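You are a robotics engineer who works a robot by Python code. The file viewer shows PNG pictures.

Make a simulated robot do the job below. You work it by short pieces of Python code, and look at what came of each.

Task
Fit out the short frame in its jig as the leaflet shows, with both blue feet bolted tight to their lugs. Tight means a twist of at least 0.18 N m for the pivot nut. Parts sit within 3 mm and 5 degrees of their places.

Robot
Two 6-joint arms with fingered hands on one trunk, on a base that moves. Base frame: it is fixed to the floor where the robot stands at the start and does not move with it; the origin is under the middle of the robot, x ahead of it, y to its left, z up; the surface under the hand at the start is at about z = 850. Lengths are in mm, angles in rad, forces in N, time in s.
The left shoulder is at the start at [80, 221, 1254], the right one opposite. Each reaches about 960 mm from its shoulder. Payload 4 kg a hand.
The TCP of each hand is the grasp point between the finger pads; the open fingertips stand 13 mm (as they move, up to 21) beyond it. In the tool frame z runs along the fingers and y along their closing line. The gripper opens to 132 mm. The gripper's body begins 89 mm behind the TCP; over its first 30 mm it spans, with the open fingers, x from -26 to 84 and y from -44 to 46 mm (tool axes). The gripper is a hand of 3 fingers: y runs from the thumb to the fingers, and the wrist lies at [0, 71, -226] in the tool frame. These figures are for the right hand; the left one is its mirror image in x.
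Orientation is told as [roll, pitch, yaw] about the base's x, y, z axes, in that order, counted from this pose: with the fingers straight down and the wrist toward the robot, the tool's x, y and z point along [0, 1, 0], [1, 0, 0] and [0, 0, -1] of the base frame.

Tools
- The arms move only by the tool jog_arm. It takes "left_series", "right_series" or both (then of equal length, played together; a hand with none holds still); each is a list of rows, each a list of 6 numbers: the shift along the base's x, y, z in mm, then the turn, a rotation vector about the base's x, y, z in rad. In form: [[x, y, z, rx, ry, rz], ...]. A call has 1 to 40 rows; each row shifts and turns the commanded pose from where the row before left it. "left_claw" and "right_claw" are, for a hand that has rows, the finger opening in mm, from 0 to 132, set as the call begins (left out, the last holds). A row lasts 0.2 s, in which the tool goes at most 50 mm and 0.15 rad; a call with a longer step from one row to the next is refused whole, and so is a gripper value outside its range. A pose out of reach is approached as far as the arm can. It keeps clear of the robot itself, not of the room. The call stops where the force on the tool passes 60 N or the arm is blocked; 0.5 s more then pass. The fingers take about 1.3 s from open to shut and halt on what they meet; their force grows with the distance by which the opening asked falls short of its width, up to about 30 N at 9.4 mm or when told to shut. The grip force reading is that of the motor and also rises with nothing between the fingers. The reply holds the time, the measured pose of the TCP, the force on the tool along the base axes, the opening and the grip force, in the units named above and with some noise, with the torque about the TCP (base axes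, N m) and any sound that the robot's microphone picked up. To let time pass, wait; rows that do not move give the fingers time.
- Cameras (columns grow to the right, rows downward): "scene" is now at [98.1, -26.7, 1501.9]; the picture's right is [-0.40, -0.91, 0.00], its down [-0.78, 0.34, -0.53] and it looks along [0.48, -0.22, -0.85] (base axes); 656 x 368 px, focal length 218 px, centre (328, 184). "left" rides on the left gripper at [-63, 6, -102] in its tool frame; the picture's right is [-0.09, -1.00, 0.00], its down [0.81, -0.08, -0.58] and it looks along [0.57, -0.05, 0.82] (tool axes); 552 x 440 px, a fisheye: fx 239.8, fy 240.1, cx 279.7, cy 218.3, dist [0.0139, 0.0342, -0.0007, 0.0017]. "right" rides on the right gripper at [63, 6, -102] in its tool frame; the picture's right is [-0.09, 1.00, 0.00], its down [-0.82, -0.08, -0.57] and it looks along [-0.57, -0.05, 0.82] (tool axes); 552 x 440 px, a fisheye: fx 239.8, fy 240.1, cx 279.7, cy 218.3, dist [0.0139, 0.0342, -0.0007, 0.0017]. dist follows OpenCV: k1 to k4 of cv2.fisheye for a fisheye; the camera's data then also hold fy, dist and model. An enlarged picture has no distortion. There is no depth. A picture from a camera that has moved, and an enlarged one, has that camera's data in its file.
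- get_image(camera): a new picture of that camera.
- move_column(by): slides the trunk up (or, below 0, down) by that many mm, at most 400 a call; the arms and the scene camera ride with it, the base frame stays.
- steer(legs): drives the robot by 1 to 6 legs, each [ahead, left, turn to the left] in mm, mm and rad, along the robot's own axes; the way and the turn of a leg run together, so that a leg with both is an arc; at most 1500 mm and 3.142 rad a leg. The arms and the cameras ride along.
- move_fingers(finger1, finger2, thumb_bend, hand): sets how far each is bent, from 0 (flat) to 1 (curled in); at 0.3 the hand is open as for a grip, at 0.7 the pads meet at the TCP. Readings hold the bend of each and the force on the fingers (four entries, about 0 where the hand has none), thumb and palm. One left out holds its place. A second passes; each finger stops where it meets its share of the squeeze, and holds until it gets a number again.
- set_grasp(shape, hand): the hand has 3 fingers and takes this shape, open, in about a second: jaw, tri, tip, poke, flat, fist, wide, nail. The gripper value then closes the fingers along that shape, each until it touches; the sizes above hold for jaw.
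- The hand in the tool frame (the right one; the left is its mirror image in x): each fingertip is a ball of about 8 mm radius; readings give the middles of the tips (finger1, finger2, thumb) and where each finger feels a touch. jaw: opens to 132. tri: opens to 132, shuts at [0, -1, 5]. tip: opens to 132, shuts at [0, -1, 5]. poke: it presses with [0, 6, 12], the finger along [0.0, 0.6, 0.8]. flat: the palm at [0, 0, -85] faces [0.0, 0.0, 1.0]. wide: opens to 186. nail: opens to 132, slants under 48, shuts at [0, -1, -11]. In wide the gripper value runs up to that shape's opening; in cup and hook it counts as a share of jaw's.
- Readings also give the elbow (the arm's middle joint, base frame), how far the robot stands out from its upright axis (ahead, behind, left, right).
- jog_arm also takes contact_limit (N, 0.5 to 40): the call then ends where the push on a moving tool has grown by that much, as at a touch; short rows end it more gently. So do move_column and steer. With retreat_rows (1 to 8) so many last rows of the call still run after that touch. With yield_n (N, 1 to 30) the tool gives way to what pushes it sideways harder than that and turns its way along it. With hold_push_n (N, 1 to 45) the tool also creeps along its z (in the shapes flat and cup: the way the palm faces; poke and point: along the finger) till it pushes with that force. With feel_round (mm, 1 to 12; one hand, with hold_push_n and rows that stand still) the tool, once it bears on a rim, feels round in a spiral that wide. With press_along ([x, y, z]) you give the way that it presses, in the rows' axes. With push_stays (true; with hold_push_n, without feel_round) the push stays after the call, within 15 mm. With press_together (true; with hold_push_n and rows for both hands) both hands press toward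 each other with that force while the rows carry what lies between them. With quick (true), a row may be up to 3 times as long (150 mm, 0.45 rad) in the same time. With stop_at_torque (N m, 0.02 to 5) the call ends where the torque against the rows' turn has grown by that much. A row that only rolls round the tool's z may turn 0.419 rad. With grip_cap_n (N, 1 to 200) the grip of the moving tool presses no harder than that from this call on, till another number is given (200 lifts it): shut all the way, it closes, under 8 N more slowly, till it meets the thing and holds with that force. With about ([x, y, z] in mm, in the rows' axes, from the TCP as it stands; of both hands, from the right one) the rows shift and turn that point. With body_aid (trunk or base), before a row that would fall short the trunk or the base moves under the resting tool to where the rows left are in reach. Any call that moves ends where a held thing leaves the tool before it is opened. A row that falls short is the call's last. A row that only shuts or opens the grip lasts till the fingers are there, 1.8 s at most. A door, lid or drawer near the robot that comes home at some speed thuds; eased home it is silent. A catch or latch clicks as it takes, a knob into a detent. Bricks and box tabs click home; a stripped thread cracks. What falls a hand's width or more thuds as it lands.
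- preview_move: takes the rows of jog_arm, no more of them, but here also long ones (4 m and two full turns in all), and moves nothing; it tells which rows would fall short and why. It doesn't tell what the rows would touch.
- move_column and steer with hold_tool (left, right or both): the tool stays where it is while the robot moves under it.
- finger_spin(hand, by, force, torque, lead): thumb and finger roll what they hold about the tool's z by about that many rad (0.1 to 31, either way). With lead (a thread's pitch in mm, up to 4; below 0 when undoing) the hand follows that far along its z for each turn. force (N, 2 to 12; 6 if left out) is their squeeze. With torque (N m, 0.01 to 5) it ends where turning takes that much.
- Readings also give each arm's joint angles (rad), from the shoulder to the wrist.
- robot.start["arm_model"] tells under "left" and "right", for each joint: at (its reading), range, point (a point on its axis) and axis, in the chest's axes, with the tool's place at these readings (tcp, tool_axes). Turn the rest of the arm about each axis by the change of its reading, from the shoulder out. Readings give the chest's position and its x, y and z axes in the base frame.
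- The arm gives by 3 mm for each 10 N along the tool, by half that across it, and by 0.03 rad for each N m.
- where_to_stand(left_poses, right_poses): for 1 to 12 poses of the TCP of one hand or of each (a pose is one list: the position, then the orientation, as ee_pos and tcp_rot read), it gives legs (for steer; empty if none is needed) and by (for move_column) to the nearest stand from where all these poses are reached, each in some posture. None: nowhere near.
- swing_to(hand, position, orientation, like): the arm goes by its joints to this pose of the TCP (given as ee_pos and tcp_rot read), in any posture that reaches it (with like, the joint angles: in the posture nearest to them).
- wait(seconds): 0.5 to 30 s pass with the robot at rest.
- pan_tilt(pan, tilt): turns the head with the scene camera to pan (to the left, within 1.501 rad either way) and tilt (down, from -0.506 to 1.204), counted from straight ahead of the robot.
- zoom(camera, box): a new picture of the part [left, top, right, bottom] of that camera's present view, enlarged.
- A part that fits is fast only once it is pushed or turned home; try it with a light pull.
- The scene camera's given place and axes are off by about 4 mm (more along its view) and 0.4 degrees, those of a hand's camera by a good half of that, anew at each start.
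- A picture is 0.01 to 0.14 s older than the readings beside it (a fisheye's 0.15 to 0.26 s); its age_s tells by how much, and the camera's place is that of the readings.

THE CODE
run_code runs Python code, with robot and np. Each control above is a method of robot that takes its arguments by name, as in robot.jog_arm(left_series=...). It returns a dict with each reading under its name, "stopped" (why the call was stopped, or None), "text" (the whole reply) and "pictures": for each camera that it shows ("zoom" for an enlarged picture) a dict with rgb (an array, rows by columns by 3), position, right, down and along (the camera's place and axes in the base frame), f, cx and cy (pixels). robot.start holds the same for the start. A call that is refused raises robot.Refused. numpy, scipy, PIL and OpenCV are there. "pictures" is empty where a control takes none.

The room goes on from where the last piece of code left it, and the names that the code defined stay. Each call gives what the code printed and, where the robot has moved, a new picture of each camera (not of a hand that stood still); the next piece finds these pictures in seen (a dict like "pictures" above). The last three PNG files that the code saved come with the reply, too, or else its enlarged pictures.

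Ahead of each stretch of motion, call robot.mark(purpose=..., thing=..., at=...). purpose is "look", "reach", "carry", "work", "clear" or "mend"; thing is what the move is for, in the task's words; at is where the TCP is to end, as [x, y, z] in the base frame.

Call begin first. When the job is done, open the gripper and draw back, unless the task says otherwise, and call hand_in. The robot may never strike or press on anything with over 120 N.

Request:
begin()

```text
The code runs in /workdir/runs/start0.
time_s: 0.0
left_ee_pos: [531.5, 685.9, 864.2]
left_tcp_rot: [0.372, -0.34, -0.065]
left_contact_force: [0.3, -0.2, -0.4]
left_torque: [0.0, 0.01, 0.04]
left_width: 132.0
left_finger_force: 0.1
left_shape: jaw
left_bend: [0.3, 0.3, 0.3]
left_finger forces: [0.0, 0.1, 0.0, 0.1, 0.1, 0.0]
left_fingertips: [[-12.5, 73.7, 5.0], [11.6, 74.5, 5.6], [-0.1, -74.2, 3.6]]
left_joint angles: [0.716, 0.649, 0.0, 1.354, -0.531, -2.012, -0.82]
left_elbow: [272.7, 389.6, 976.5]
right_ee_pos: [256.2, -221.9, 1316.5]
right_tcp_rot: [0.0, 0.001, -0.001]
right_contact_force: [0.4, 0.8, 0.6]
right_torque: [0.03, -0.01, -0.01]
right_width: 132.0
right_finger_force: 0.1
right_shape: jaw
right_bend: [0.3, 0.3, 0.3]
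right_finger forces: [0.1, 0.1, 0.0, 0.0, 0.0, 0.0]
right_fingertips: [[11.3, 74.3, 5.1], [-12.4, 73.5, 5.2], [-0.1, -75.1, 4.8]]
right_joint angles: [0.014, 1.396, 0.0, 2.255, 0.01, 1.937, -0.007]
right_elbow: [455.2, -224.4, 1225.1]
trunk travel left (down, up): [-507.0, 333.0]
robot x, y, heading: [1.9, 3.3, -0.001]
stands out: [616.0, 290.0, 706.0, 292.0]
chest position: [3.1, 1.5, 1253.7]
chest axes: [[1.0, 0.0, -0.0029], [0.0, 1.0, -0.0011], [0.0029, 0.0011, 1.0]]
head pan, tilt: [-0.417, 1.009]
at 0 s; pictures: scene, right, left
```

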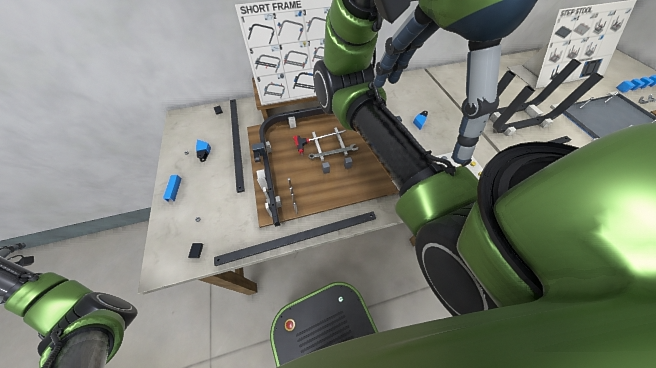

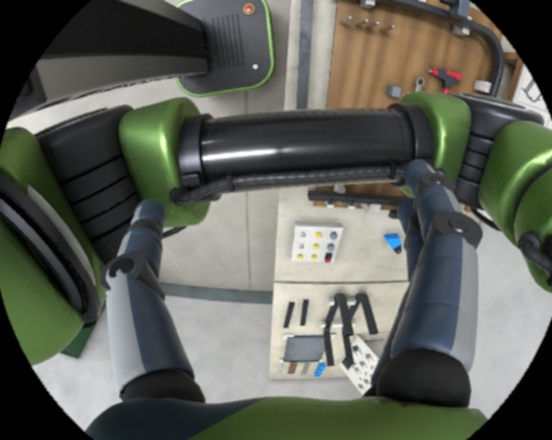

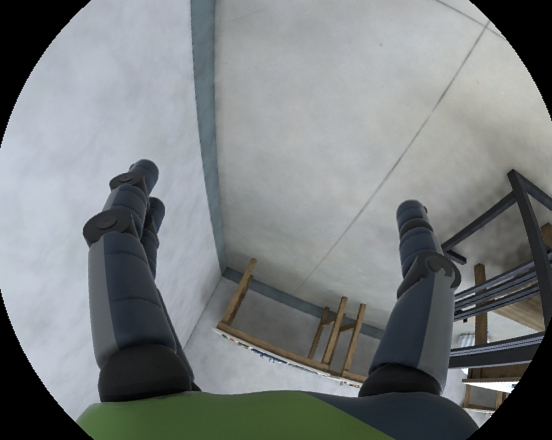

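```python
import numpy as np, json
from PIL import Image
print(robot.start.keys())
print(json.dumps(robot.start['arm_model'],default=str))
for k,v in robot.start['pictures'].items():
    print(k,{a:b for a,b in v.items() if a!='rgb'})
r=robot.zoom(camera='scene',box=[230,0,340,110])
print(r['text'])
print({a:b for a,b in r['pictures']['zoom'].items() if a!='rgb'}, r['pictures']['zoom']['rgb'].shape)
r=robot.zoom(camera='scene',box=[230,90,400,240])
r=robot.zoom(camera='scene',box=[140,90,280,280])
```

```text
dict_keys(['stopped', 'text', 'time_s', 'left_ee_pos', 'left_tcp_rot', 'left_contact_force', 'left_torque', 'left_width', 'left_finger_force', 'left_shape', 'left_bend', 'left_finger forces', 'left_fingertips', 'left_joint angles', 'left_elbow', 'right_ee_pos', 'right_tcp_rot', 'right_contact_force', 'right_torque', 'right_width', 'right_finger_force', 'right_shape', 'right_bend', 'right_finger forces', 'right_fingertips', 'right_joint angles', 'right_elbow', 'trunk travel left (down, up)', 'robot x, y, heading', 'stands out', 'chest position', 'chest axes', 'head pan, tilt', 'pictures', 'arm_model'])
{"left": {"at": [0.71558, 0.64909, 0.0, 1.35507, -0.52988, -2.01289, -0.8203], "range": [[-1.8675, 1.8675], [-1.15192, 2.16421], [0.0, 0.0], [0.03491, 2.56563], [-2.86234, 2.86234], [-2.00713, 2.00713], [-3.00197, 3.00197]], "point": [[76.0, 219.4, 104.2], [76.3, 219.5, 0.6], [127.9, 264.2, -88.8], [271.0, 388.4, -274.4], [358.0, 464.0, -262.6], [517.0, 602.4, -164.3], [493.0, 623.8, -226.5]], "axis": [[-0.0029, -0.0011, 1.0], [0.6561, -0.7547, 0.0011], [0.0, 0.0, 0.0], [0.6561, -0.7547, 0.0011], [-0.6837, -0.595, -0.4226], [0.7277, -0.5114, -0.4571], [0.343, -0.3059, 0.8881]], "slides": [false, false, false, false, false, false, false], "tcp": [527.3, 684.9, -385.6],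 "tool_axes": [[-0.0618, 0.9361, 0.3463], [0.9385, -0.0636, 0.3394], [0.3397, 0.3459, -0.8746]]}, "right": {"at": [0.01449, 1.39539, 0.0, 2.25409, 0.00995, 1.93732, -0.00768], "range": [[-1.8675, 1.8675], [-1.15192, 2.16421], [0.0, 0.0], [0.03491, 2.56563], [-2.86234, 2.86234], [-2.00713, 2.00713], [-3.00197, 3.00197]], "point": [[76.0, -222.3, 103.7], [76.3, -222.1, 0.1], [187.2, -223.7, -19.2], [452.2, -227.5, -26.8], [431.8, -227.4, 87.2], [318.1, -226.0, 290.1], [273.4, -225.9, 236.2]], "axis": [[0.0029, 0.0011, -1.0], [-0.0144, -0.9999, -0.0011], [0.0, 0.0, 0.0], [-0.0144, -0.9999, -0.0011], [-0.4889, 0.0061, 0.8723], [-0.0058, -1.0, 0.0037], [-0.6391, 0.0008, -0.7691]], "slides": [false, false, false, false, false, false, false], "tcp": [248.5, -225.7, 64.1], "tool_axes": [[-0.0001, 1.0, 0.0011], [1.0, 0.0001, 0.0048], [0.0048, 0.0011, -1.0]]}}
scene {'position': array([  98.1,  -26.7, 1501.9]), 'right': array([-0.4048, -0.9144,  0.0021]), 'down': array([-0.7756,  0.3421, -0.5304]), 'along': array([ 0.4843, -0.2164, -0.8477]), 'f': 217.9, 'cx': 328.0, 'cy': 184.0, 'age_s': 0.132}
right {'position': array([ 263. , -159.3, 1419.3]), 'right': array([ 0.9956, -0.0932, -0.0017]), 'down': array([-0.0753, -0.8146,  0.5751]), 'along': array([-0.055 , -0.5724, -0.8181]), 'f': 239.8, 'cx': 279.7, 'cy': 218.3, 'fy': 240.1, 'dist': array([ 0.0139,  0.0342, -0.0007,  0.0017]), 'model': 'fisheye', 'age_s': 0.218}
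left {'position': array([507.8, 592.1, 932.5]), 'right': array([-0.9308, -0.0242, -0.3648]), 'down': array([-0.3125,  0.5706,  0.7595]), 'along': array([ 0.1898,  0.8209, -0.5386]), 'f': 239.8, 'cx': 279.7, 'cy': 218.3, 'fy': 240.1, 'dist': array([ 0.0139,  0.0342, -0.0007,  0.0017]), 'model': 'fisheye', 'age_s': 0.207}
3.35 times; it has an f, cx and cy of its own
{'position': array([  98.1,  -26.7, 1501.9]), 'right': array([-0.4048, -0.9144,  0.0021]), 'down': array([-0.7756,  0.3421, -0.5304]), 'along': array([ 0.4843, -0.2164, -0.8477]), 'f': 729.0, 'cx': 471.9, 'cy': 615.6, 'age_s': 0.132} (368, 656, 3)
at 0 s; pictures: 002_zoom.png, 003_zoom.png, 004_zoom.png
```

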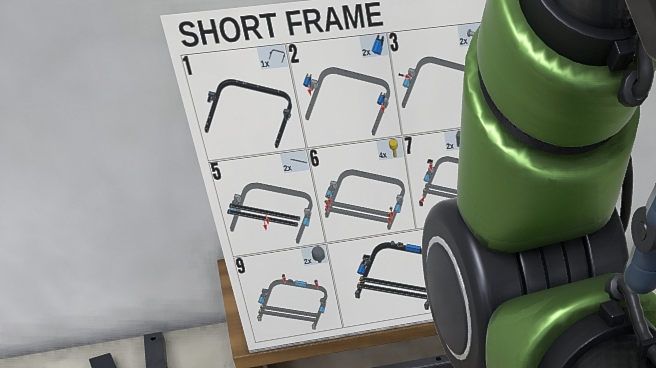

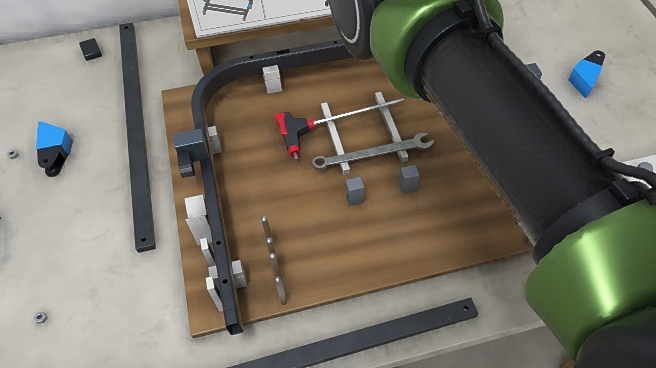

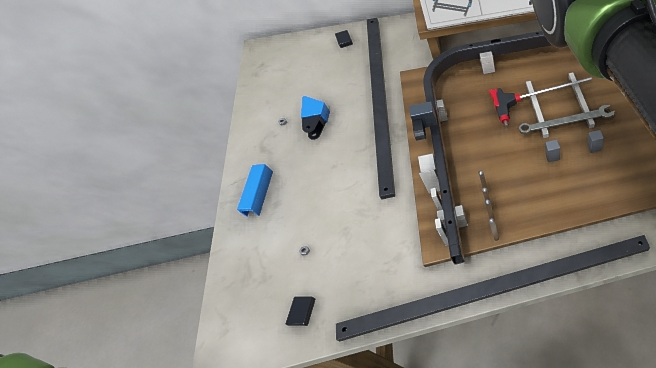

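```python
import cv2
def ray(p,u,v):
    if p.get('model')=='fisheye':
        K=np.array([[p['f'],0,p['cx']],[0,p['fy'],p['cy']],[0,0,1.]])
        xd=(u-p['cx'])/p['f']; yd=(v-p['cy'])/p['fy']
        td=np.hypot(xd,yd); k=p['dist']; t=td
        for _ in range(20):
            f_=t*(1+k[0]*t**2+k[1]*t**4+k[2]*t**6+k[3]*t**8)-td
            df=1+3*k[0]*t**2+5*k[1]*t**4+7*k[2]*t**6+9*k[3]*t**8
            t-=f_/df
        s=np.sin(t)/td if td>1e-9 else 1
        d=np.array([xd*s,yd*s,np.cos(t)])
    else:
        d=np.array([(u-p['cx'])/p['f'],(v-p['cy'])/p['f'],1.])
    w=d[0]*np.array(p['right'])+d[1]*np.array(p['down'])+d[2]*np.array(p['along'])
    return np.array(p['position'],float),w/np.linalg.norm(w)
def onz(p,u,v,z):
    o,d=ray(p,u,v); return o+d*(z-o[2])/d[2]
def proj(p,X):
    d=np.array(X,float)-np.array(p['position'])
    x,y,z=d@p['right'],d@p['down'],d@p['along']
    if p.get('model')=='fisheye':
        r=np.hypot(x,y); t=np.arctan2(r,z); k=p['dist']
        td=t*(1+k[0]*t**2+k[1]*t**4+k[2]*t**6+k[3]*t**8)
        return np.array([p['cx']+p['f']*td*x/r,p['cy']+p['fy']*td*y/r])
    return np.array([p['cx']+p['f']*x/z,p['cy']+p['f']*y/z])
def tri(obs):
    A=np.zeros((3,3));b=np.zeros(3);R=[]
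    for p,u,v in obs:
        o,d=ray(p,u,v);M=np.eye(3)-np.outer(d,d);A+=M;b+=M@o;R.append((o,M))
    X=np.linalg.solve(A,b)
    return X,[round(float(np.linalg.norm(M@(X-o))),2) for o,M in R]
np.set_printoptions(precision=2,suppress=True,linewidth=160)
S0=robot.start['pictures']['scene']
for n,(u,v) in dict(tableNL=(139,292),tableFL=(168,106),jigNL=(259,227),jigFL=(247,127),footL=(203,150),footR=(420,120),grip=(173,188),bar1a=(240,191),bar1b=(233,100),bar2a=(215,261),bar2b=(375,216),cap=(195,250),plug=(218,110),nut1=(187,153),nut2=(198,219),leaf=(262,104),wrench=(333,152)).items():
    print(n,onz(S0,u,v,850))
r=robot.zoom(camera='right',box=[300,0,552,130])
r=robot.zoom(camera='right',box=[270,170,440,300])
r=robot.zoom(camera='scene',box=[480,0,656,160])
```

```text
tableNL [362.39 410.64 850.  ]
tableFL [1145.26  302.1   850.  ]
jigNL [412.36  69.52 850.  ]
jigFL [867.5    4.55 850.  ]
footL [810.75 190.08 850.  ]
footR [ 608.65 -689.85  850.  ]
grip [673.41 307.49 850.  ]
bar1a [567.2   96.72 850.  ]
bar1b [1069.43   24.29  850.  ]
bar2a [362.42 211.54 850.  ]
bar2b [ 297.58 -282.76  850.  ]
cap [418.65 260.85 850.  ]
plug [1026.32   99.1   850.  ]
nut1 [819.93 248.54 850.  ]
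nut2 [517.67 241.34 850.  ]
leaf [987.44 -91.57 850.  ]
wrench [ 596.84 -270.28  850.  ]
at 0 s; pictures: 005_zoom.png, 006_zoom.png, 007_zoom.png
```

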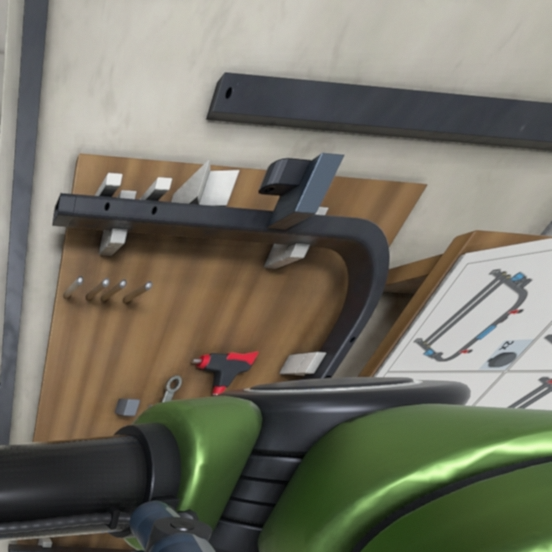

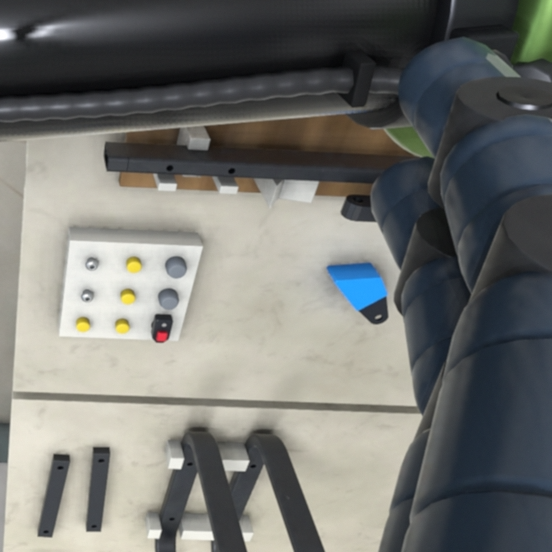

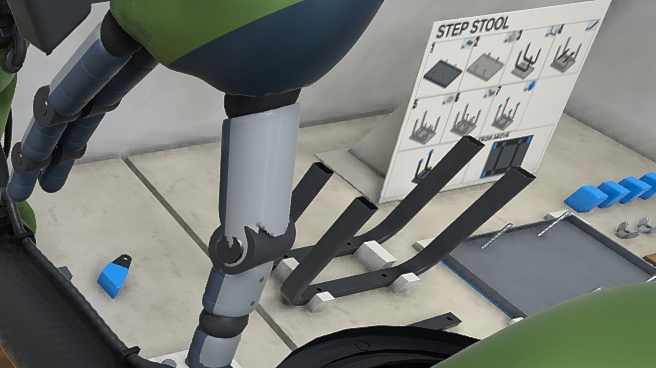

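```python
from scipy.spatial.transform import Rotation as Rot
from scipy.optimize import least_squares
R0=np.array([[0,1,0],[1,0,0],[0,0,-1.]]).T
def rpy2R(r): return Rot.from_euler('xyz',r).as_matrix()@R0
def R2rpy(R): return Rot.from_matrix(R@R0.T).as_euler('xyz')
AM=robot.start['arm_model']
def fk_chest(h,q):
    m=AM[h]; R=np.eye(3); t=np.zeros(3); pts=[]
    for i in range(7):
        a=np.array(m['axis'][i],float); p=np.array(m['point'][i],float)
        pts.append(R@p+t)
        if np.linalg.norm(a)<0.5: continue
        a/=np.linalg.norm(a)
        Ri=Rot.from_rotvec(a*(q[i]-m['at'][i])).as_matrix()
        t=R@(p-Ri@p)+t; R=R@Ri
    T=np.array(m['tool_axes']).T
    u,_,vt=np.linalg.svd(T);T=u@vt
    return R@np.array(m['tcp'])+t,R@T,np.array(pts)
ST=dict(robot.start)
def chest():
    return np.array(ST['chest position'],float),np.array(ST['chest axes'],float).T
def fk(h,q,ch=None):
    c,C=ch or chest(); p,R,pts=fk_chest(h,q)
    return C@p+c,C@R,pts@C.T+c
IDX=[0,1,3,4,5,6]
def ik(h,p,R,q0,ch=None):
    rg=np.array(AM[h]['range'])[IDX]
    def f(x):
        q=np.zeros(7);q[IDX]=x
        pp,RR,_=fk(h,q,ch)
        return np.r_[(pp-p)/200,Rot.from_matrix(RR@R.T).as_rotvec()]
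    x0=np.clip(np.array(q0,float)[IDX],rg[:,0]+1e-3,rg[:,1]-1e-3)
    s=least_squares(f,x0,bounds=(rg[:,0],rg[:,1]),max_nfev=60)
    q=np.zeros(7);q[IDX]=s.x
    return q,np.linalg.norm(s.fun)
def ik_all(h,p,R,ch=None):
    out=[]
    for q4 in(-2,-0.7,0.7,2):
      for q5 in(-1.2,1.2):
        for q6 in(-2,0,2):
            q,e=ik(h,np.array(p,float),R,[0,0.9,0,1.4,q4,q5,q6],ch)
            if e<2e-3 and not any(np.abs(q-o).max()<0.05 for o in out): out.append(q)
    return out
print(fk('right',ST['right_joint angles'])[0],fk('left',ST['left_joint angles'])[0])
for yaw in (0,-0.8,0.8,1.57,-1.57,2.3,3.14):
    print(yaw,[ (q.round(2),fk('right',q)[2][3].round()) for q in ik_all('right',[400,-620,1100],rpy2R([0,0,yaw]))])
for yaw in (0,-0.8,0.8,1.57,-1.57,2.3,-2.3,3.14):
    print(yaw,[ (q.round(2),fk('right',q)[2][3].round()) for q in ik_all('right',[550,-300,900],rpy2R([0,0,yaw]))])
```

```text
[ 251.59 -224.11 1317.27] [528.92 686.4  865.47]
0 []
-0.8 []
0.8 []
1.57 []
-1.57 []
2.3 []
3.14 []
0 []
-0.8 []
0.8 []
1.57 []
-1.57 []
2.3 [(array([ 0.06,  0.32,  0.  ,  2.03, -0.48, -1.79, -2.61]), array([ 235., -230.,  911.])), (array([0.06, 0.32, 0.  , 2.03, 2.66, 1.79, 0.53]), array([ 235., -230.,  911.]))]
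-2.3 [(array([ 0.3 ,  0.37,  0.  ,  1.97,  0.67, -1.91,  2.37]), array([ 241., -271.,  917.])), (array([ 0.3 ,  0.37,  0.  ,  1.97, -2.47,  1.91, -0.78]), array([ 241., -271.,  917.]))]
3.14 []
at 0 s; pictures: none, as the robot has not moved
```

```python
c,C=chest()
for dz in (0,150,300):
  print('dz',dz)
  ch=(c+[0,0,dz],C)
  for P in ([550,-300,900],[700,-200,880]):
    for yaw in (0,0.8,1.57,2.0,2.4,2.8,3.14,-2.8,-2.4,-2.0,-1.57,-0.8):
        print(P,yaw,[ (q.round(2).tolist(),fk('right',q,ch)[2][3].round().tolist()) for q in ik_all('right',P,rpy2R([0,0,yaw]),ch)])
```

```text
dz 0
[550, -300, 900] 0 []
[550, -300, 900] 0.8 []
[550, -300, 900] 1.57 []
[550, -300, 900] 2.0 [([0.03, 0.36, 0.0, 1.97, -0.65, -1.9, -2.39], [247.0, -226.0, 916.0]), ([0.03, 0.36, 0.0, 1.97, 2.49, 1.9, 0.75], [248.0, -226.0, 917.0])]
[550, -300, 900] 2.4 [([0.08, 0.31, 0.0, 2.05, -0.42, -1.76, -2.68], [231.0, -232.0, 909.0]), ([0.08, 0.31, 0.0, 2.05, 2.72, 1.76, 0.46], [231.0, -232.0, 909.0])]
[550, -300, 900] 2.8 [([0.14, 0.29, 0.0, 2.09, -0.13, -1.69, -3.0], [221.0, -240.0, 905.0])]
[550, -300, 900] 3.14 []
[550, -300, 900] -2.8 [([0.25, 0.31, 0.0, 2.06, -2.77, 1.74, -0.41], [225.0, -258.0, 908.0]), ([0.25, 0.31, 0.0, 2.06, 0.37, -1.74, 2.73], [225.0, -258.0, 908.0])]
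[550, -300, 900] -2.4 [([0.29, 0.35, 0.0, 1.99, -2.52, 1.87, -0.7], [238.0, -269.0, 915.0]), ([0.3, 0.35, 0.0, 1.99, 0.62, -1.87, 2.44], [237.0, -269.0, 915.0])]
[550, -300, 900] -2.0 []
[550, -300, 900] -1.57 []
[550, -300, 900] -0.8 []
[700, -200, 880] 0 []
[700, -200, 880] 0.8 []
[700, -200, 880] 1.57 [([-0.15, 0.8, 0.0, 1.14, -0.75, -1.94, -1.71], [371.0, -178.0, 1018.0]), ([-0.15, 0.8, 0.0, 1.14, 2.39, 1.94, 1.44], [371.0, -178.0, 1019.0])]
[700, -200, 880] 2.0 [([-0.14, 0.71, 0.0, 1.31, -0.68, -1.74, -2.07], [349.0, -182.0, 993.0]), ([-0.14, 0.71, 0.0, 1.31, 2.47, 1.74, 1.07], [349.0, -182.0, 993.0])]
[700, -200, 880] 2.4 [([-0.12, 0.64, 0.0, 1.43, -0.51, -1.57, -2.41], [332.0, -190.0, 975.0]), ([-0.12, 0.64, 0.0, 1.43, 2.63, 1.57, 0.73], [332.0, -190.0, 975.0])]
[700, -200, 880] 2.8 [([-0.08, 0.6, 0.0, 1.51, -0.27, -1.45, -2.78], [320.0, -201.0, 965.0])]
[700, -200, 880] 3.14 []
[700, -200, 880] -2.8 [([0.01, 0.59, 0.0, 1.52, 0.22, -1.44, 2.84], [320.0, -222.0, 964.0])]
[700, -200, 880] -2.4 [([0.05, 0.63, 0.0, 1.45, -2.67, 1.55, -0.67], [331.0, -233.0, 973.0]), ([0.05, 0.63, 0.0, 1.45, 0.47, -1.55, 2.47], [331.0, -233.0, 973.0])]
[700, -200, 880] -2.0 [([0.07, 0.69, 0.0, 1.33, 0.65, -1.71, 2.13], [347.0, -240.0, 990.0]), ([0.07, 0.69, 0.0, 1.33, -2.49, 1.71, -1.02], [348.0, -240.0, 990.0])]
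[700, -200, 880] -1.57 [([0.08, 0.78, 0.0, 1.17, 0.75, -1.91, 1.76], [369.0, -244.0, 1014.0]), ([0.08, 0.78, 0.0, 1.17, -2.39, 1.91, -1.38], [369.0, -244.0, 1014.0])]
[700, -200, 880] -0.8 []
dz 150
[550, -300, 900] 0 []
[550, -300, 900] 0.8 []
[550, -300, 900] 1.57 [([0.02, 0.26, 0.0, 1.63, -0.72, -1.81, -1.8], [214.0, -223.0, 1052.0]), ([0.02, 0.26, 0.0, 1.63, 2.42, 1.81, 1.34], [214.0, -223.0, 1052.0])]
[550, -300, 900] 2.0 [([0.03, 0.19, 0.0, 1.74, -0.61, -1.57, -2.15], [187.0, -224.0, 1043.0]), ([0.03, 0.19, 0.0, 1.74, 2.53, 1.57, 1.0], [187.0, -224.0, 1043.0])]
[550, -300, 900] 2.4 [([0.08, 0.13, 0.0, 1.81, -0.42, -1.38, -2.51], [166.0, -227.0, 1037.0]), ([0.08, 0.13, 0.0, 1.81, 2.72, 1.38, 0.63], [166.0, -227.0, 1037.0])]
[550, -300, 900] 2.8 [([0.14, 0.1, 0.0, 1.85, -0.14, -1.26, -2.94], [155.0, -231.0, 1035.0])]
[550, -300, 900] 3.14 [([0.2, 0.1, 0.0, 1.85, 0.13, -1.26, 2.95], [154.0, -235.0, 1035.0])]
[550, -300, 900] -2.8 [([0.25, 0.13, 0.0, 1.82, -2.77, 1.35, -0.56], [161.0, -242.0, 1037.0]), ([0.25, 0.12, 0.0, 1.82, 0.38, -1.35, 2.58], [161.0, -241.0, 1037.0])]
[550, -300, 900] -2.4 [([0.29, 0.18, 0.0, 1.75, -2.55, 1.53, -0.94], [179.0, -251.0, 1041.0]), ([0.3, 0.18, 0.0, 1.75, 0.59, -1.53, 2.2], [179.0, -251.0, 1041.0])]
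[550, -300, 900] -2.0 [([0.31, 0.25, 0.0, 1.66, 0.71, -1.75, 1.87], [201.0, -260.0, 1049.0]), ([0.31, 0.25, 0.0, 1.66, -2.43, 1.75, -1.27], [202.0, -260.0, 1049.0])]
[550, -300, 900] -1.57 [([0.31, 0.33, 0.0, 1.55, 0.74, -2.0, 1.53], [228.0, -268.0, 1061.0]), ([0.31, 0.33, 0.0, 1.54, -2.4, 2.0, -1.61], [228.0, -268.0, 1061.0])]
[550, -300, 900] -0.8 []
[700, -200, 880] 0 []
[700, -200, 880] 0.8 []
[700, -200, 880] 1.57 [([-0.15, 0.77, 0.0, 0.76, -0.69, -1.63, -1.43], [364.0, -179.0, 1160.0]), ([-0.15, 0.77, 0.0, 0.75, 2.45, 1.63, 1.72], [364.0, -179.0, 1160.0])]
[700, -200, 880] 2.0 [([-0.14, 0.64, 0.0, 0.99, -0.67, -1.43, -1.83], [330.0, -185.0, 1125.0]), ([-0.14, 0.64, 0.0, 0.99, 2.47, 1.43, 1.31], [331.0, -184.0, 1125.0])]
[700, -200, 880] 2.4 [([-0.12, 0.55, 0.0, 1.14, -0.54, -1.24, -2.22], [306.0, -193.0, 1104.0]), ([-0.12, 0.55, 0.0, 1.14, 2.6, 1.24, 0.92], [306.0, -193.0, 1104.0])]
[700, -200, 880] 2.8 [([-0.08, 0.5, 0.0, 1.22, -0.3, -1.09, -2.67], [291.0, -204.0, 1092.0]), ([-0.08, 0.5, 0.0, 1.22, 2.84, 1.09, 0.47], [291.0, -204.0, 1092.0])]
[700, -200, 880] 3.14 []
[700, -200, 880] -2.8 [([0.01, 0.49, 0.0, 1.23, 0.25, -1.07, 2.75], [289.0, -222.0, 1091.0])]
[700, -200, 880] -2.4 [([0.05, 0.54, 0.0, 1.15, -2.63, 1.21, -0.85], [304.0, -231.0, 1101.0]), ([0.05, 0.54, 0.0, 1.15, 0.51, -1.21, 2.29], [304.0, -231.0, 1101.0])]
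[700, -200, 880] -2.0 [([0.07, 0.62, 0.0, 1.02, 0.66, -1.4, 1.89], [328.0, -239.0, 1121.0]), ([0.07, 0.62, 0.0, 1.02, -2.48, 1.4, -1.25], [328.0, -239.0, 1121.0])]
[700, -200, 880] -1.57 [([0.08, 0.74, 0.0, 0.8, 0.7, -1.6, 1.49], [360.0, -243.0, 1154.0]), ([0.08, 0.74, 0.0, 0.8, -2.45, 1.6, -1.65], [360.0, -243.0, 1154.0])]
[700, -200, 880] -0.8 []
dz 300
[550, -300, 900] 0 [([0.15, 0.55, 0.0, 0.75, -0.1, -1.99, -0.15], [305.0, -254.0, 1253.0])]
[550, -300, 900] 0.8 [([0.05, 0.44, 0.0, 0.94, -0.53, -1.84, -0.87], [272.0, -231.0, 1230.0]), ([0.05, 0.44, 0.0, 0.94, 2.61, 1.84, 2.27], [272.0, -231.0, 1230.0])]
[550, -300, 900] 1.57 [([0.02, 0.27, 0.0, 1.19, -0.7, -1.47, -1.51], [215.0, -223.0, 1202.0]), ([0.02, 0.27, 0.0, 1.19, 2.44, 1.47, 1.63], [215.0, -223.0, 1202.0])]
[550, -300, 900] 2.0 [([0.03, 0.18, 0.0, 1.31, -0.66, -1.21, -1.88], [183.0, -224.0, 1191.0]), ([0.03, 0.18, 0.0, 1.31, 2.48, 1.21, 1.26], [183.0, -224.0, 1191.0])]
[550, -300, 900] 2.4 [([0.08, 0.11, 0.0, 1.39, -0.5, -0.98, -2.31], [160.0, -227.0, 1186.0]), ([0.08, 0.12, 0.0, 1.39, 2.64, 0.98, 0.83], [160.0, -227.0, 1186.0])]
[550, -300, 900] 2.8 [([0.14, 0.08, 0.0, 1.43, -0.18, -0.83, -2.86], [147.0, -230.0, 1183.0])]
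[550, -300, 900] 3.14 [([0.2, 0.08, 0.0, 1.43, 0.17, -0.83, 2.88], [146.0, -234.0, 1183.0])]
[550, -300, 900] -2.8 [([0.25, 0.11, 0.0, 1.4, -2.69, 0.95, -0.75], [155.0, -240.0, 1185.0]), ([0.25, 0.11, 0.0, 1.4, 0.46, -0.95, 2.39], [155.0, -240.0, 1185.0])]
[550, -300, 900] -2.4 [([0.29, 0.17, 0.0, 1.33, -2.5, 1.17, -1.19], [175.0, -250.0, 1190.0]), ([0.29, 0.17, 0.0, 1.33, 0.64, -1.17, 1.95], [174.0, -249.0, 1190.0])]
[550, -300, 900] -2.0 [([0.31, 0.25, 0.0, 1.22, -2.44, 1.42, -1.55], [201.0, -260.0, 1199.0]), ([0.31, 0.24, 0.0, 1.22, 0.7, -1.42, 1.59], [201.0, -260.0, 1199.0])]
[550, -300, 900] -1.57 [([0.31, 0.34, 0.0, 1.08, 0.66, -1.65, 1.24], [233.0, -270.0, 1213.0]), ([0.31, 0.34, 0.0, 1.08, -2.48, 1.65, -1.9], [233.0, -270.0, 1213.0])]
[550, -300, 900] -0.8 [([0.25, 0.5, 0.0, 0.84, 0.37, -1.93, 0.58], [285.0, -272.0, 1242.0]), ([0.25, 0.5, 0.0, 0.84, -2.77, 1.93, -2.56], [285.0, -272.0, 1242.0])]
[700, -200, 880] 0 []
[700, -200, 880] 0.8 []
[700, -200, 880] 1.57 []
[700, -200, 880] 2.0 []
[700, -200, 880] 2.4 []
[700, -200, 880] 2.8 [([-0.08, 0.66, 0.0, 0.49, -0.52, -0.56, -2.36], [338.0, -200.0, 1280.0]), ([-0.08, 0.66, 0.0, 0.49, 2.62, 0.56, 0.78], [338.0, -200.0, 1280.0])]
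[700, -200, 880] 3.14 []
[700, -200, 880] -2.8 [([0.01, 0.64, 0.0, 0.52, -2.7, 0.54, -0.66], [335.0, -222.0, 1277.0]), ([0.01, 0.64, 0.0, 0.52, 0.44, -0.54, 2.49], [335.0, -222.0, 1277.0])]
[700, -200, 880] -2.4 []
[700, -200, 880] -2.0 []
[700, -200, 880] -1.57 []
[700, -200, 880] -0.8 []
at 0 s; pictures: none, as the robot has not moved
```

```python
import os,pickle
def mosaic(cam,box,scale=6,name=None):
    """stitch sharp zooms of a pinhole camera into one picture"""
    l,t,r_,b=box
    W,H=(656,368) if cam=='scene' else (552,552)
    tw,th=W/scale,H/scale
    nx=int(np.ceil((r_-l)/(tw-2))); ny=int(np.ceil((b-t)/(th-2)))
    f=217.9*scale
    out=np.zeros((int((b-t)*scale),int((r_-l)*scale),3),np.uint8)
    cx=(328-l)*scale; cy=(184-t)*scale
    for j in range(ny):
        for i in range(nx):
            x0=min(l+i*(tw-2),656-tw); y0=min(t+j*(th-2),368-th)
            z=robot.zoom(camera=cam,box=[x0,y0,x0+tw,y0+th])['pictures']['zoom']
            s=f/z['f']
            M=np.array([[s,0,cx-s*z['cx']],[0,s,cy-s*z['cy']]])
            w=cv2.warpAffine(z['rgb'],M,out.shape[1::-1],flags=cv2.INTER_CUBIC)
            m=cv2.warpAffine(np.ones(z['rgb'].shape[:2],np.uint8),M,out.shape[1::-1],flags=cv2.INTER_NEAREST)
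            m=cv2.erode(m,np.ones((3,3),np.uint8))
            out[m>0]=w[m>0]
    p={k:z[k] for k in('position','right','down','along')}
    p.update(f=f,cx=cx,cy=cy,rgb=out)
    if name: Image.fromarray(out).save(name)
    return p
M0=mosaic('scene',[150,90,380,275],name='m0.png')
print(M0['rgb'].shape)
for q in ([0.9,0.75,0,1.5,-0.5,-1.7,-2.0],[0.8,0.8,0,1.5,-0.4,-1.8,-2.3],[0.85,0.7,0,1.7,-0.4,-1.85,-2.3]):
    p,R,pts=fk('right',q); print(p,R2rpy(R),R[:,2],pts[3],pts[5])
```

```text
(1110, 1380, 3)
[ 469.44 -758.76  974.24] [-0.34 -0.06  1.02] [ 0.31 -0.13 -0.94] [ 255.65 -442.65 1005.38] [ 435.83 -669.79 1190.73]
[ 510.73 -686.36  990.93] [-0.18 -0.11  1.38] [ 0.19  0.07 -0.98] [ 285.33 -432.6  1019.86] [ 480.58 -633.71 1219.46]
[ 466.07 -680.25  992.89] [-0.23 -0.09  1.32] [ 0.24  0.03 -0.97] [ 258.09 -423.97  991.53] [ 428.97 -618.57 1218.12]
at 0 s; pictures: m0.png
```

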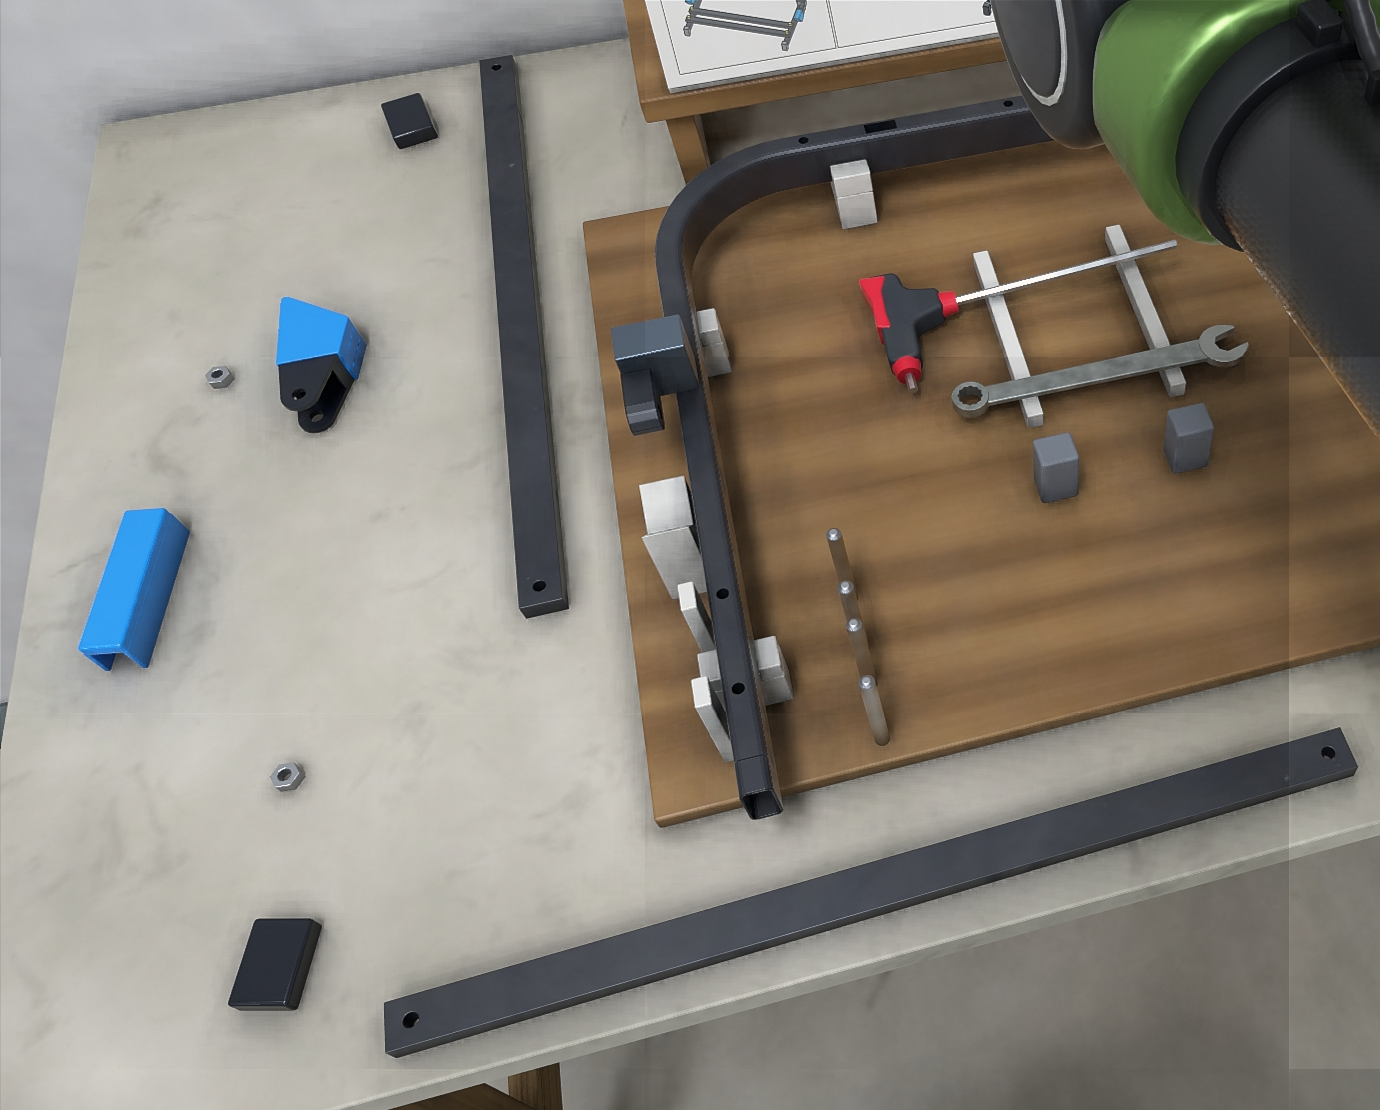

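```python
def upd(r):
    for k,v in r.items():
        if k not in('pictures',): ST[k]=v
    return r
def show(r,h=None):
    upd(r)
    s='t=%.1f stop=%s'%(r['time_s'],r['stopped'])
    for hh in ([h] if h else ['left','right']):
        if hh+'_ee_pos' in r:
            s+='\n %s pos %s rot %s F %s T %s w %.1f gf %.1f q %s'%(hh,r[hh+'_ee_pos'],r[hh+'_tcp_rot'],r[hh+'_contact_force'],r[hh+'_torque'],r[hh+'_width'],r[hh+'_finger_force'],np.round(r[hh+'_joint angles'],2).tolist())
    extra=[l for l in r['text'].split('\n') if not l.startswith(('left_','right_','time_s','trunk travel','robot x','stands out','chest ','head pan'))]
    if extra: s+='\n  >> '+' | '.join(extra)
    print(s); return r
qg=np.array([0.8,0.85,0,1.5,-0.4,-1.8,-2.3])
p,R,pts=fk('right',qg); print(p,R2rpy(R))
q0=np.array(ST['right_joint angles'])
for s in np.linspace(0,1,9):
    pp,_,pt=fk('right',q0+(qg-q0)*s); print(pp,pt[5])
robot.mark(purpose='look',thing='leaflet and jig (right arm out of the view)',at=p.round().tolist())
try:
    r=show(robot.swing_to(hand='right',position=p.round(1).tolist(),orientation=R2rpy(R).round(3).tolist(),like=qg.tolist()))
except robot.Refused as e: print('refused',e)
```

```text
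[ 519.34 -695.21 1022.97] [-0.22 -0.08  1.38]
[ 251.59 -224.11 1317.27] [ 321.58 -224.06 1543.15]
[ 185.95 -196.82 1397.91] [ 370.1  -253.43 1535.04]
[ 209.35 -176.43 1530.59] [ 415.09 -292.38 1518.35]
[ 335.1  -205.87 1647.36] [ 453.76 -340.06 1492.97]
[ 516.06 -309.2  1677.03] [ 483.57 -394.88 1459.03]
[ 667.91 -466.86 1585.34] [ 502.4  -454.63 1416.89]
[ 719.31 -619.92 1396.79] [ 508.71 -516.56 1367.15]
[ 654.62 -704.86 1182.86] [ 501.68 -577.59 1310.61]
[ 519.34 -695.21 1022.97] [ 481.28 -634.43 1248.28]
refused it found no way there; nothing moved
at 0 s; pictures: scene
```

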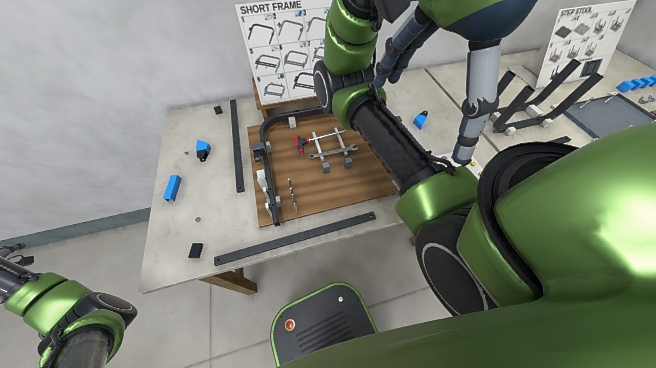

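```python
def dev(h,qa,qb,ch=None):
    P=np.array([fk(h,qa+(qb-qa)*s,ch)[0] for s in np.linspace(0,1,13)])
    a,b=P[0],P[-1]; d=b-a; t=np.clip((P-a)@d/(d@d),0,1)
    return np.linalg.norm(P-(a+t[:,None]*d),axis=1).max(), min(a[2],b[2])-P[:,2].min(), P
q0=np.array(ST['right_joint angles'])
best=[]
for a0 in(0.6,0.8,1.0):
 for a1 in(0.6,0.8,1.0,1.2):
  for a3 in(1.5,1.8,2.1):
   for a5 in(-0.6,-0.3,0.3):
    for a6 in(-0.8,-1.5):
     qm=np.array([a0,a1,0,a3,-0.2,a5,a6])
     d1,s1,P1=dev('right',q0,qm); d2,s2,P2=dev('right',qm,qg)
     best.append((max(d1,d2),d1,d2,s1,s2,qm,P1[-1],np.linalg.norm(P1-[98,-27,1502],axis=1).min()))
best.sort(key=lambda x:x[0])
for b in best[:12]: print(np.round(b[:5]),b[5],b[6],round(b[7]))
```

```text
[170. 155. 170.   0.   0.] [ 1.   0.6  0.   1.8 -0.2  0.3 -0.8] [ 450.99 -635.07 1406.41] 258
[172. 155. 172.   0.   0.] [ 0.8  0.6  0.   1.8 -0.2  0.3 -0.8] [ 525.91 -552.99 1406.41] 251
[175. 148. 175.   0.   0.] [ 1.   0.6  0.   2.1 -0.2  0.3 -1.5] [ 417.5  -556.75 1467.56] 231
[176. 151. 176.   0.   0.] [ 0.8  0.6  0.   2.1 -0.2  0.3 -1.5] [ 477.53 -482.88 1467.56] 221
[181. 156. 181.   0.   0.] [ 0.6  0.6  0.   1.8 -0.2  0.3 -0.8] [ 583.03 -457.66 1406.41] 244
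[182. 182. 167.   0.   0.] [ 1.   0.8  0.   1.8 -0.2  0.3 -1.5] [ 472.27 -642.03 1496.89] 234
[182. 182. 169.   0.   0.] [ 0.8  0.8  0.   1.8 -0.2  0.3 -1.5] [ 548.15 -555.58 1496.89] 227
[183. 183. 177.   0.   0.] [ 0.6  0.8  0.   1.8 -0.2  0.3 -1.5] [ 605.34 -455.78 1496.89] 219
[184. 181. 184.   0.   0.] [ 1.   1.   0.   1.5 -0.2  0.3 -0.8] [ 476.64 -674.99 1552.2 ] 249
[185. 154. 185.   0.   0.] [ 0.6  0.6  0.   2.1 -0.2  0.3 -1.5] [ 521.69 -398.56 1467.56] 211
[185. 185. 155.   0.   0.] [ 0.6  0.6  0.   1.8 -0.2  0.3 -1.5] [ 635.87 -476.67 1379.43] 230
[186. 186. 146.   0.   0.] [ 0.8  0.6  0.   1.8 -0.2  0.3 -1.5] [ 573.92 -582.12 1379.43] 238
at 0 s; pictures: none, as the robot has not moved
```

```python
def swingq(h,q):
    p,R,_=fk(h,q)
    return show(robot.swing_to(hand=h,position=p.round(1).tolist(),orientation=R2rpy(R).round(3).tolist(),like=list(map(float,q))),h)
robot.mark(purpose='look',thing='leaflet and jig (right arm out of the view)',at=[519,-695,1023])
try:
    r=swingq('right',np.array([0.85,0.6,0,1.85,-0.2,0.3,-0.9]))
    r=swingq('right',qg)
except robot.Refused as e: print('refused',e)
```

```text
refused it found no way there; nothing moved
at 0 s; pictures: scene
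```

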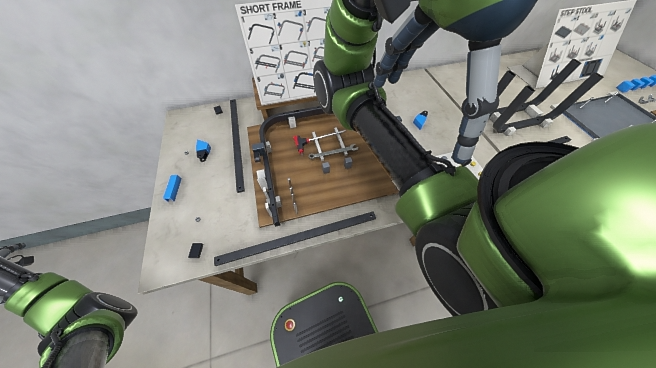

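```python
def cur(h): return np.array(ST[h+'_ee_pos'],float), rpy2R(ST[h+'_tcp_rot'])
def rows_from(poses):
    rows=[]
    for (p0,Ra),(p1,Rb) in zip(poses[:-1],poses[1:]):
        rows.append(np.r_[p1-p0,Rot.from_matrix(Rb@Ra.T).as_rotvec()].round(4).tolist())
    return rows
def resample(poses,dl=40,da=0.13):
    s=[0]
    for (p0,Ra),(p1,Rb) in zip(poses[:-1],poses[1:]):
        s.append(s[-1]+max(np.linalg.norm(p1-p0)/dl,Rot.from_matrix(Rb@Ra.T).magnitude()/da,1e-9))
    s=np.array(s); n=max(1,int(np.ceil(s[-1]-1e-6))); out=[]
    for t in np.linspace(0,s[-1],n+1):
        i=min(np.searchsorted(s,t,side='right')-1,len(poses)-2); a=(t-s[i])/(s[i+1]-s[i])
        (p0,Ra),(p1,Rb)=poses[i],poses[i+1]
        out.append((p0+(p1-p0)*a,Rot.from_rotvec(Rot.from_matrix(Rb@Ra.T).as_rotvec()*a).as_matrix()@Ra))
    return out
def qpath(s):
    e=lambda a,b:(lambda x:x*x*(3-2*x))(np.clip((s-a)/(b-a),0,1))
    w=np.array([e(0,0.4),e(0,0.8),0,e(0.1,1),e(0.5,1),e(0.05,1),e(0.2,1)])
    return q0+(qg-q0)*w
poses=resample([fk('right',qpath(s))[:2] for s in np.linspace(0,1,200)],47,0.145)
rows=rows_from(poses); print(len(rows))
print(np.array([p for p,_ in poses])[::3])
r=robot.preview_move(right_series=rows[:40]); print(r['text'])
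```

```text
42
[[ 251.59 -224.11 1317.27]
 [ 210.66 -268.29 1328.08]
 [ 170.76 -276.96 1373.57]
 [ 162.58 -278.85 1441.29]
 [ 187.22 -296.63 1516.56]
 [ 243.62 -336.01 1584.72]
 [ 323.86 -397.7  1628.11]
 [ 417.5  -474.3  1633.71]
 [ 510.85 -553.91 1596.07]
 [ 588.51 -626.96 1518.69]
 [ 638.53 -685.29 1412.23]
 [ 654.16 -722.85 1292.15]
 [ 634.81 -736.6  1176.84]
 [ 586.15 -726.78 1084.86]
 [ 519.34 -695.21 1022.97]]
right hand would fall short: row 2, 3, 4, 5, 6, 7, 8 (row 2: the arm would meet the robot's body; short by 12.0 mm and 0.07 rad; another posture of the arm reaches the last pose; with body_aid the robot looks for a place from which the rows are in reach)
right fingertips at the last pose, as now bent (base frame): [[575.0, -645.0, 1050.0], [596.0, -649.0, 1061.0], [555.0, -793.0, 1057.0]]
at 0 s; pictures: scene
```

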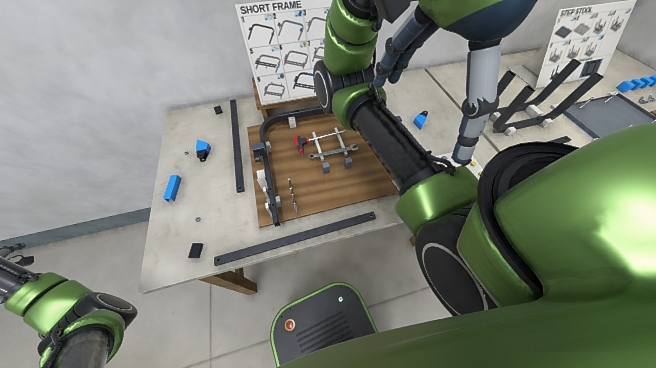

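```python
def qpath(s):
    e=lambda a,b:(lambda x:x*x*(3-2*x))(np.clip((s-a)/(b-a),0,1))
    w=np.array([e(0.0,0.7),e(0,0.5),0,e(0.0,0.45),e(0.6,1),e(0.1,1),e(0.25,1)])
    return q0+(qg-q0)*w
poses=resample([fk('right',qpath(s))[:2] for s in np.linspace(0,1,200)],49,0.148)
rows=rows_from(poses); print(len(rows))
print(np.array([p for p,_ in poses])[::3])
r=robot.preview_move(right_series=rows[:40]); print(r['text'])
```

```text
42
[[ 251.59 -224.11 1317.27]
 [ 278.87 -246.58 1340.98]
 [ 296.73 -269.24 1374.55]
 [ 330.3  -298.57 1413.99]
 [ 382.72 -336.97 1449.05]
 [ 447.39 -388.04 1472.09]
 [ 513.63 -450.91 1481.59]
 [ 572.78 -521.42 1480.74]
 [ 626.21 -596.57 1460.3 ]
 [ 668.37 -665.91 1406.85]
 [ 692.41 -715.19 1325.95]
 [ 693.63 -737.11 1231.93]
 [ 664.18 -738.73 1140.72]
 [ 602.53 -725.67 1066.94]
 [ 519.34 -695.21 1022.97]]
every row is in reach
right fingertips at the last pose, as now bent (base frame): [[586.0, -643.0, 1040.0], [606.0, -647.0, 1052.0], [568.0, -791.0, 1043.0]]
at 0 s; pictures: scene
```

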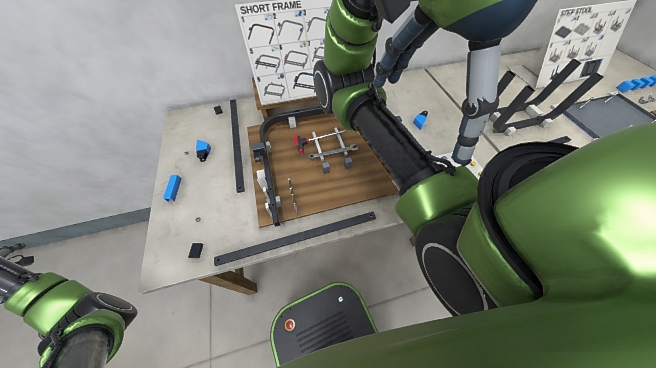

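```python
robot.mark(purpose='look',thing='leaflet and jig (right arm out of the view)',at=poses[40][0].round().tolist())
r=show(robot.jog_arm(right_series=rows[:40]))
```

```text
t=9.4 stop=None
 left pos [532.9, 685.8, 864.0] rot [0.375, -0.342, -0.066] F [0.4, 0.4, -1.1] T [0.01, 0.02, -0.02] w 132.0 gf 0.1 q [0.72, 0.65, 0.0, 1.35, -0.53, -2.01, -0.82]
 right pos [579.3, -717.7, 1047.9] rot [-0.505, -0.031, 1.387] F [-0.2, 0.0, -0.2] T [-0.01, -0.03, 0.02] w 132.0 gf 0.2 q [0.8, 0.85, 0.0, 1.51, -0.3, -1.59, -2.12]
  >> right joints allow a turn about the tool's z of: [0.698, -0.873]
at 9 s; pictures: scene, right
```

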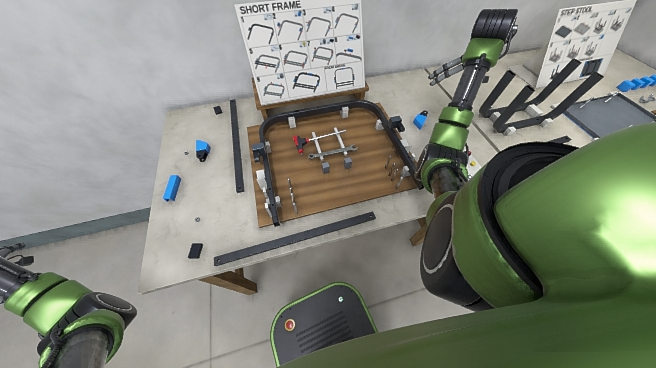

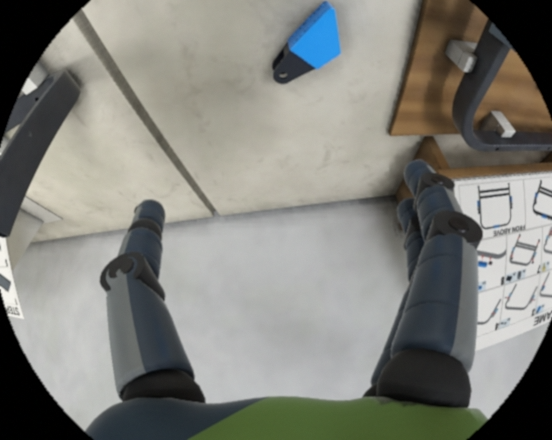

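```python
L1=mosaic('scene',[232,0,372,108],scale=10,name=None) if False else mosaic('scene',[232,0,372,108])
Image.fromarray(L1['rgb']).resize((L1['rgb'].shape[1]*2,L1['rgb'].shape[0]*2),Image.LANCZOS).save('leaf.png')
M1=mosaic('scene',[235,85,445,240],name='m1.png')
```

```text
at 9 s; pictures: leaf.png, m1.png
```

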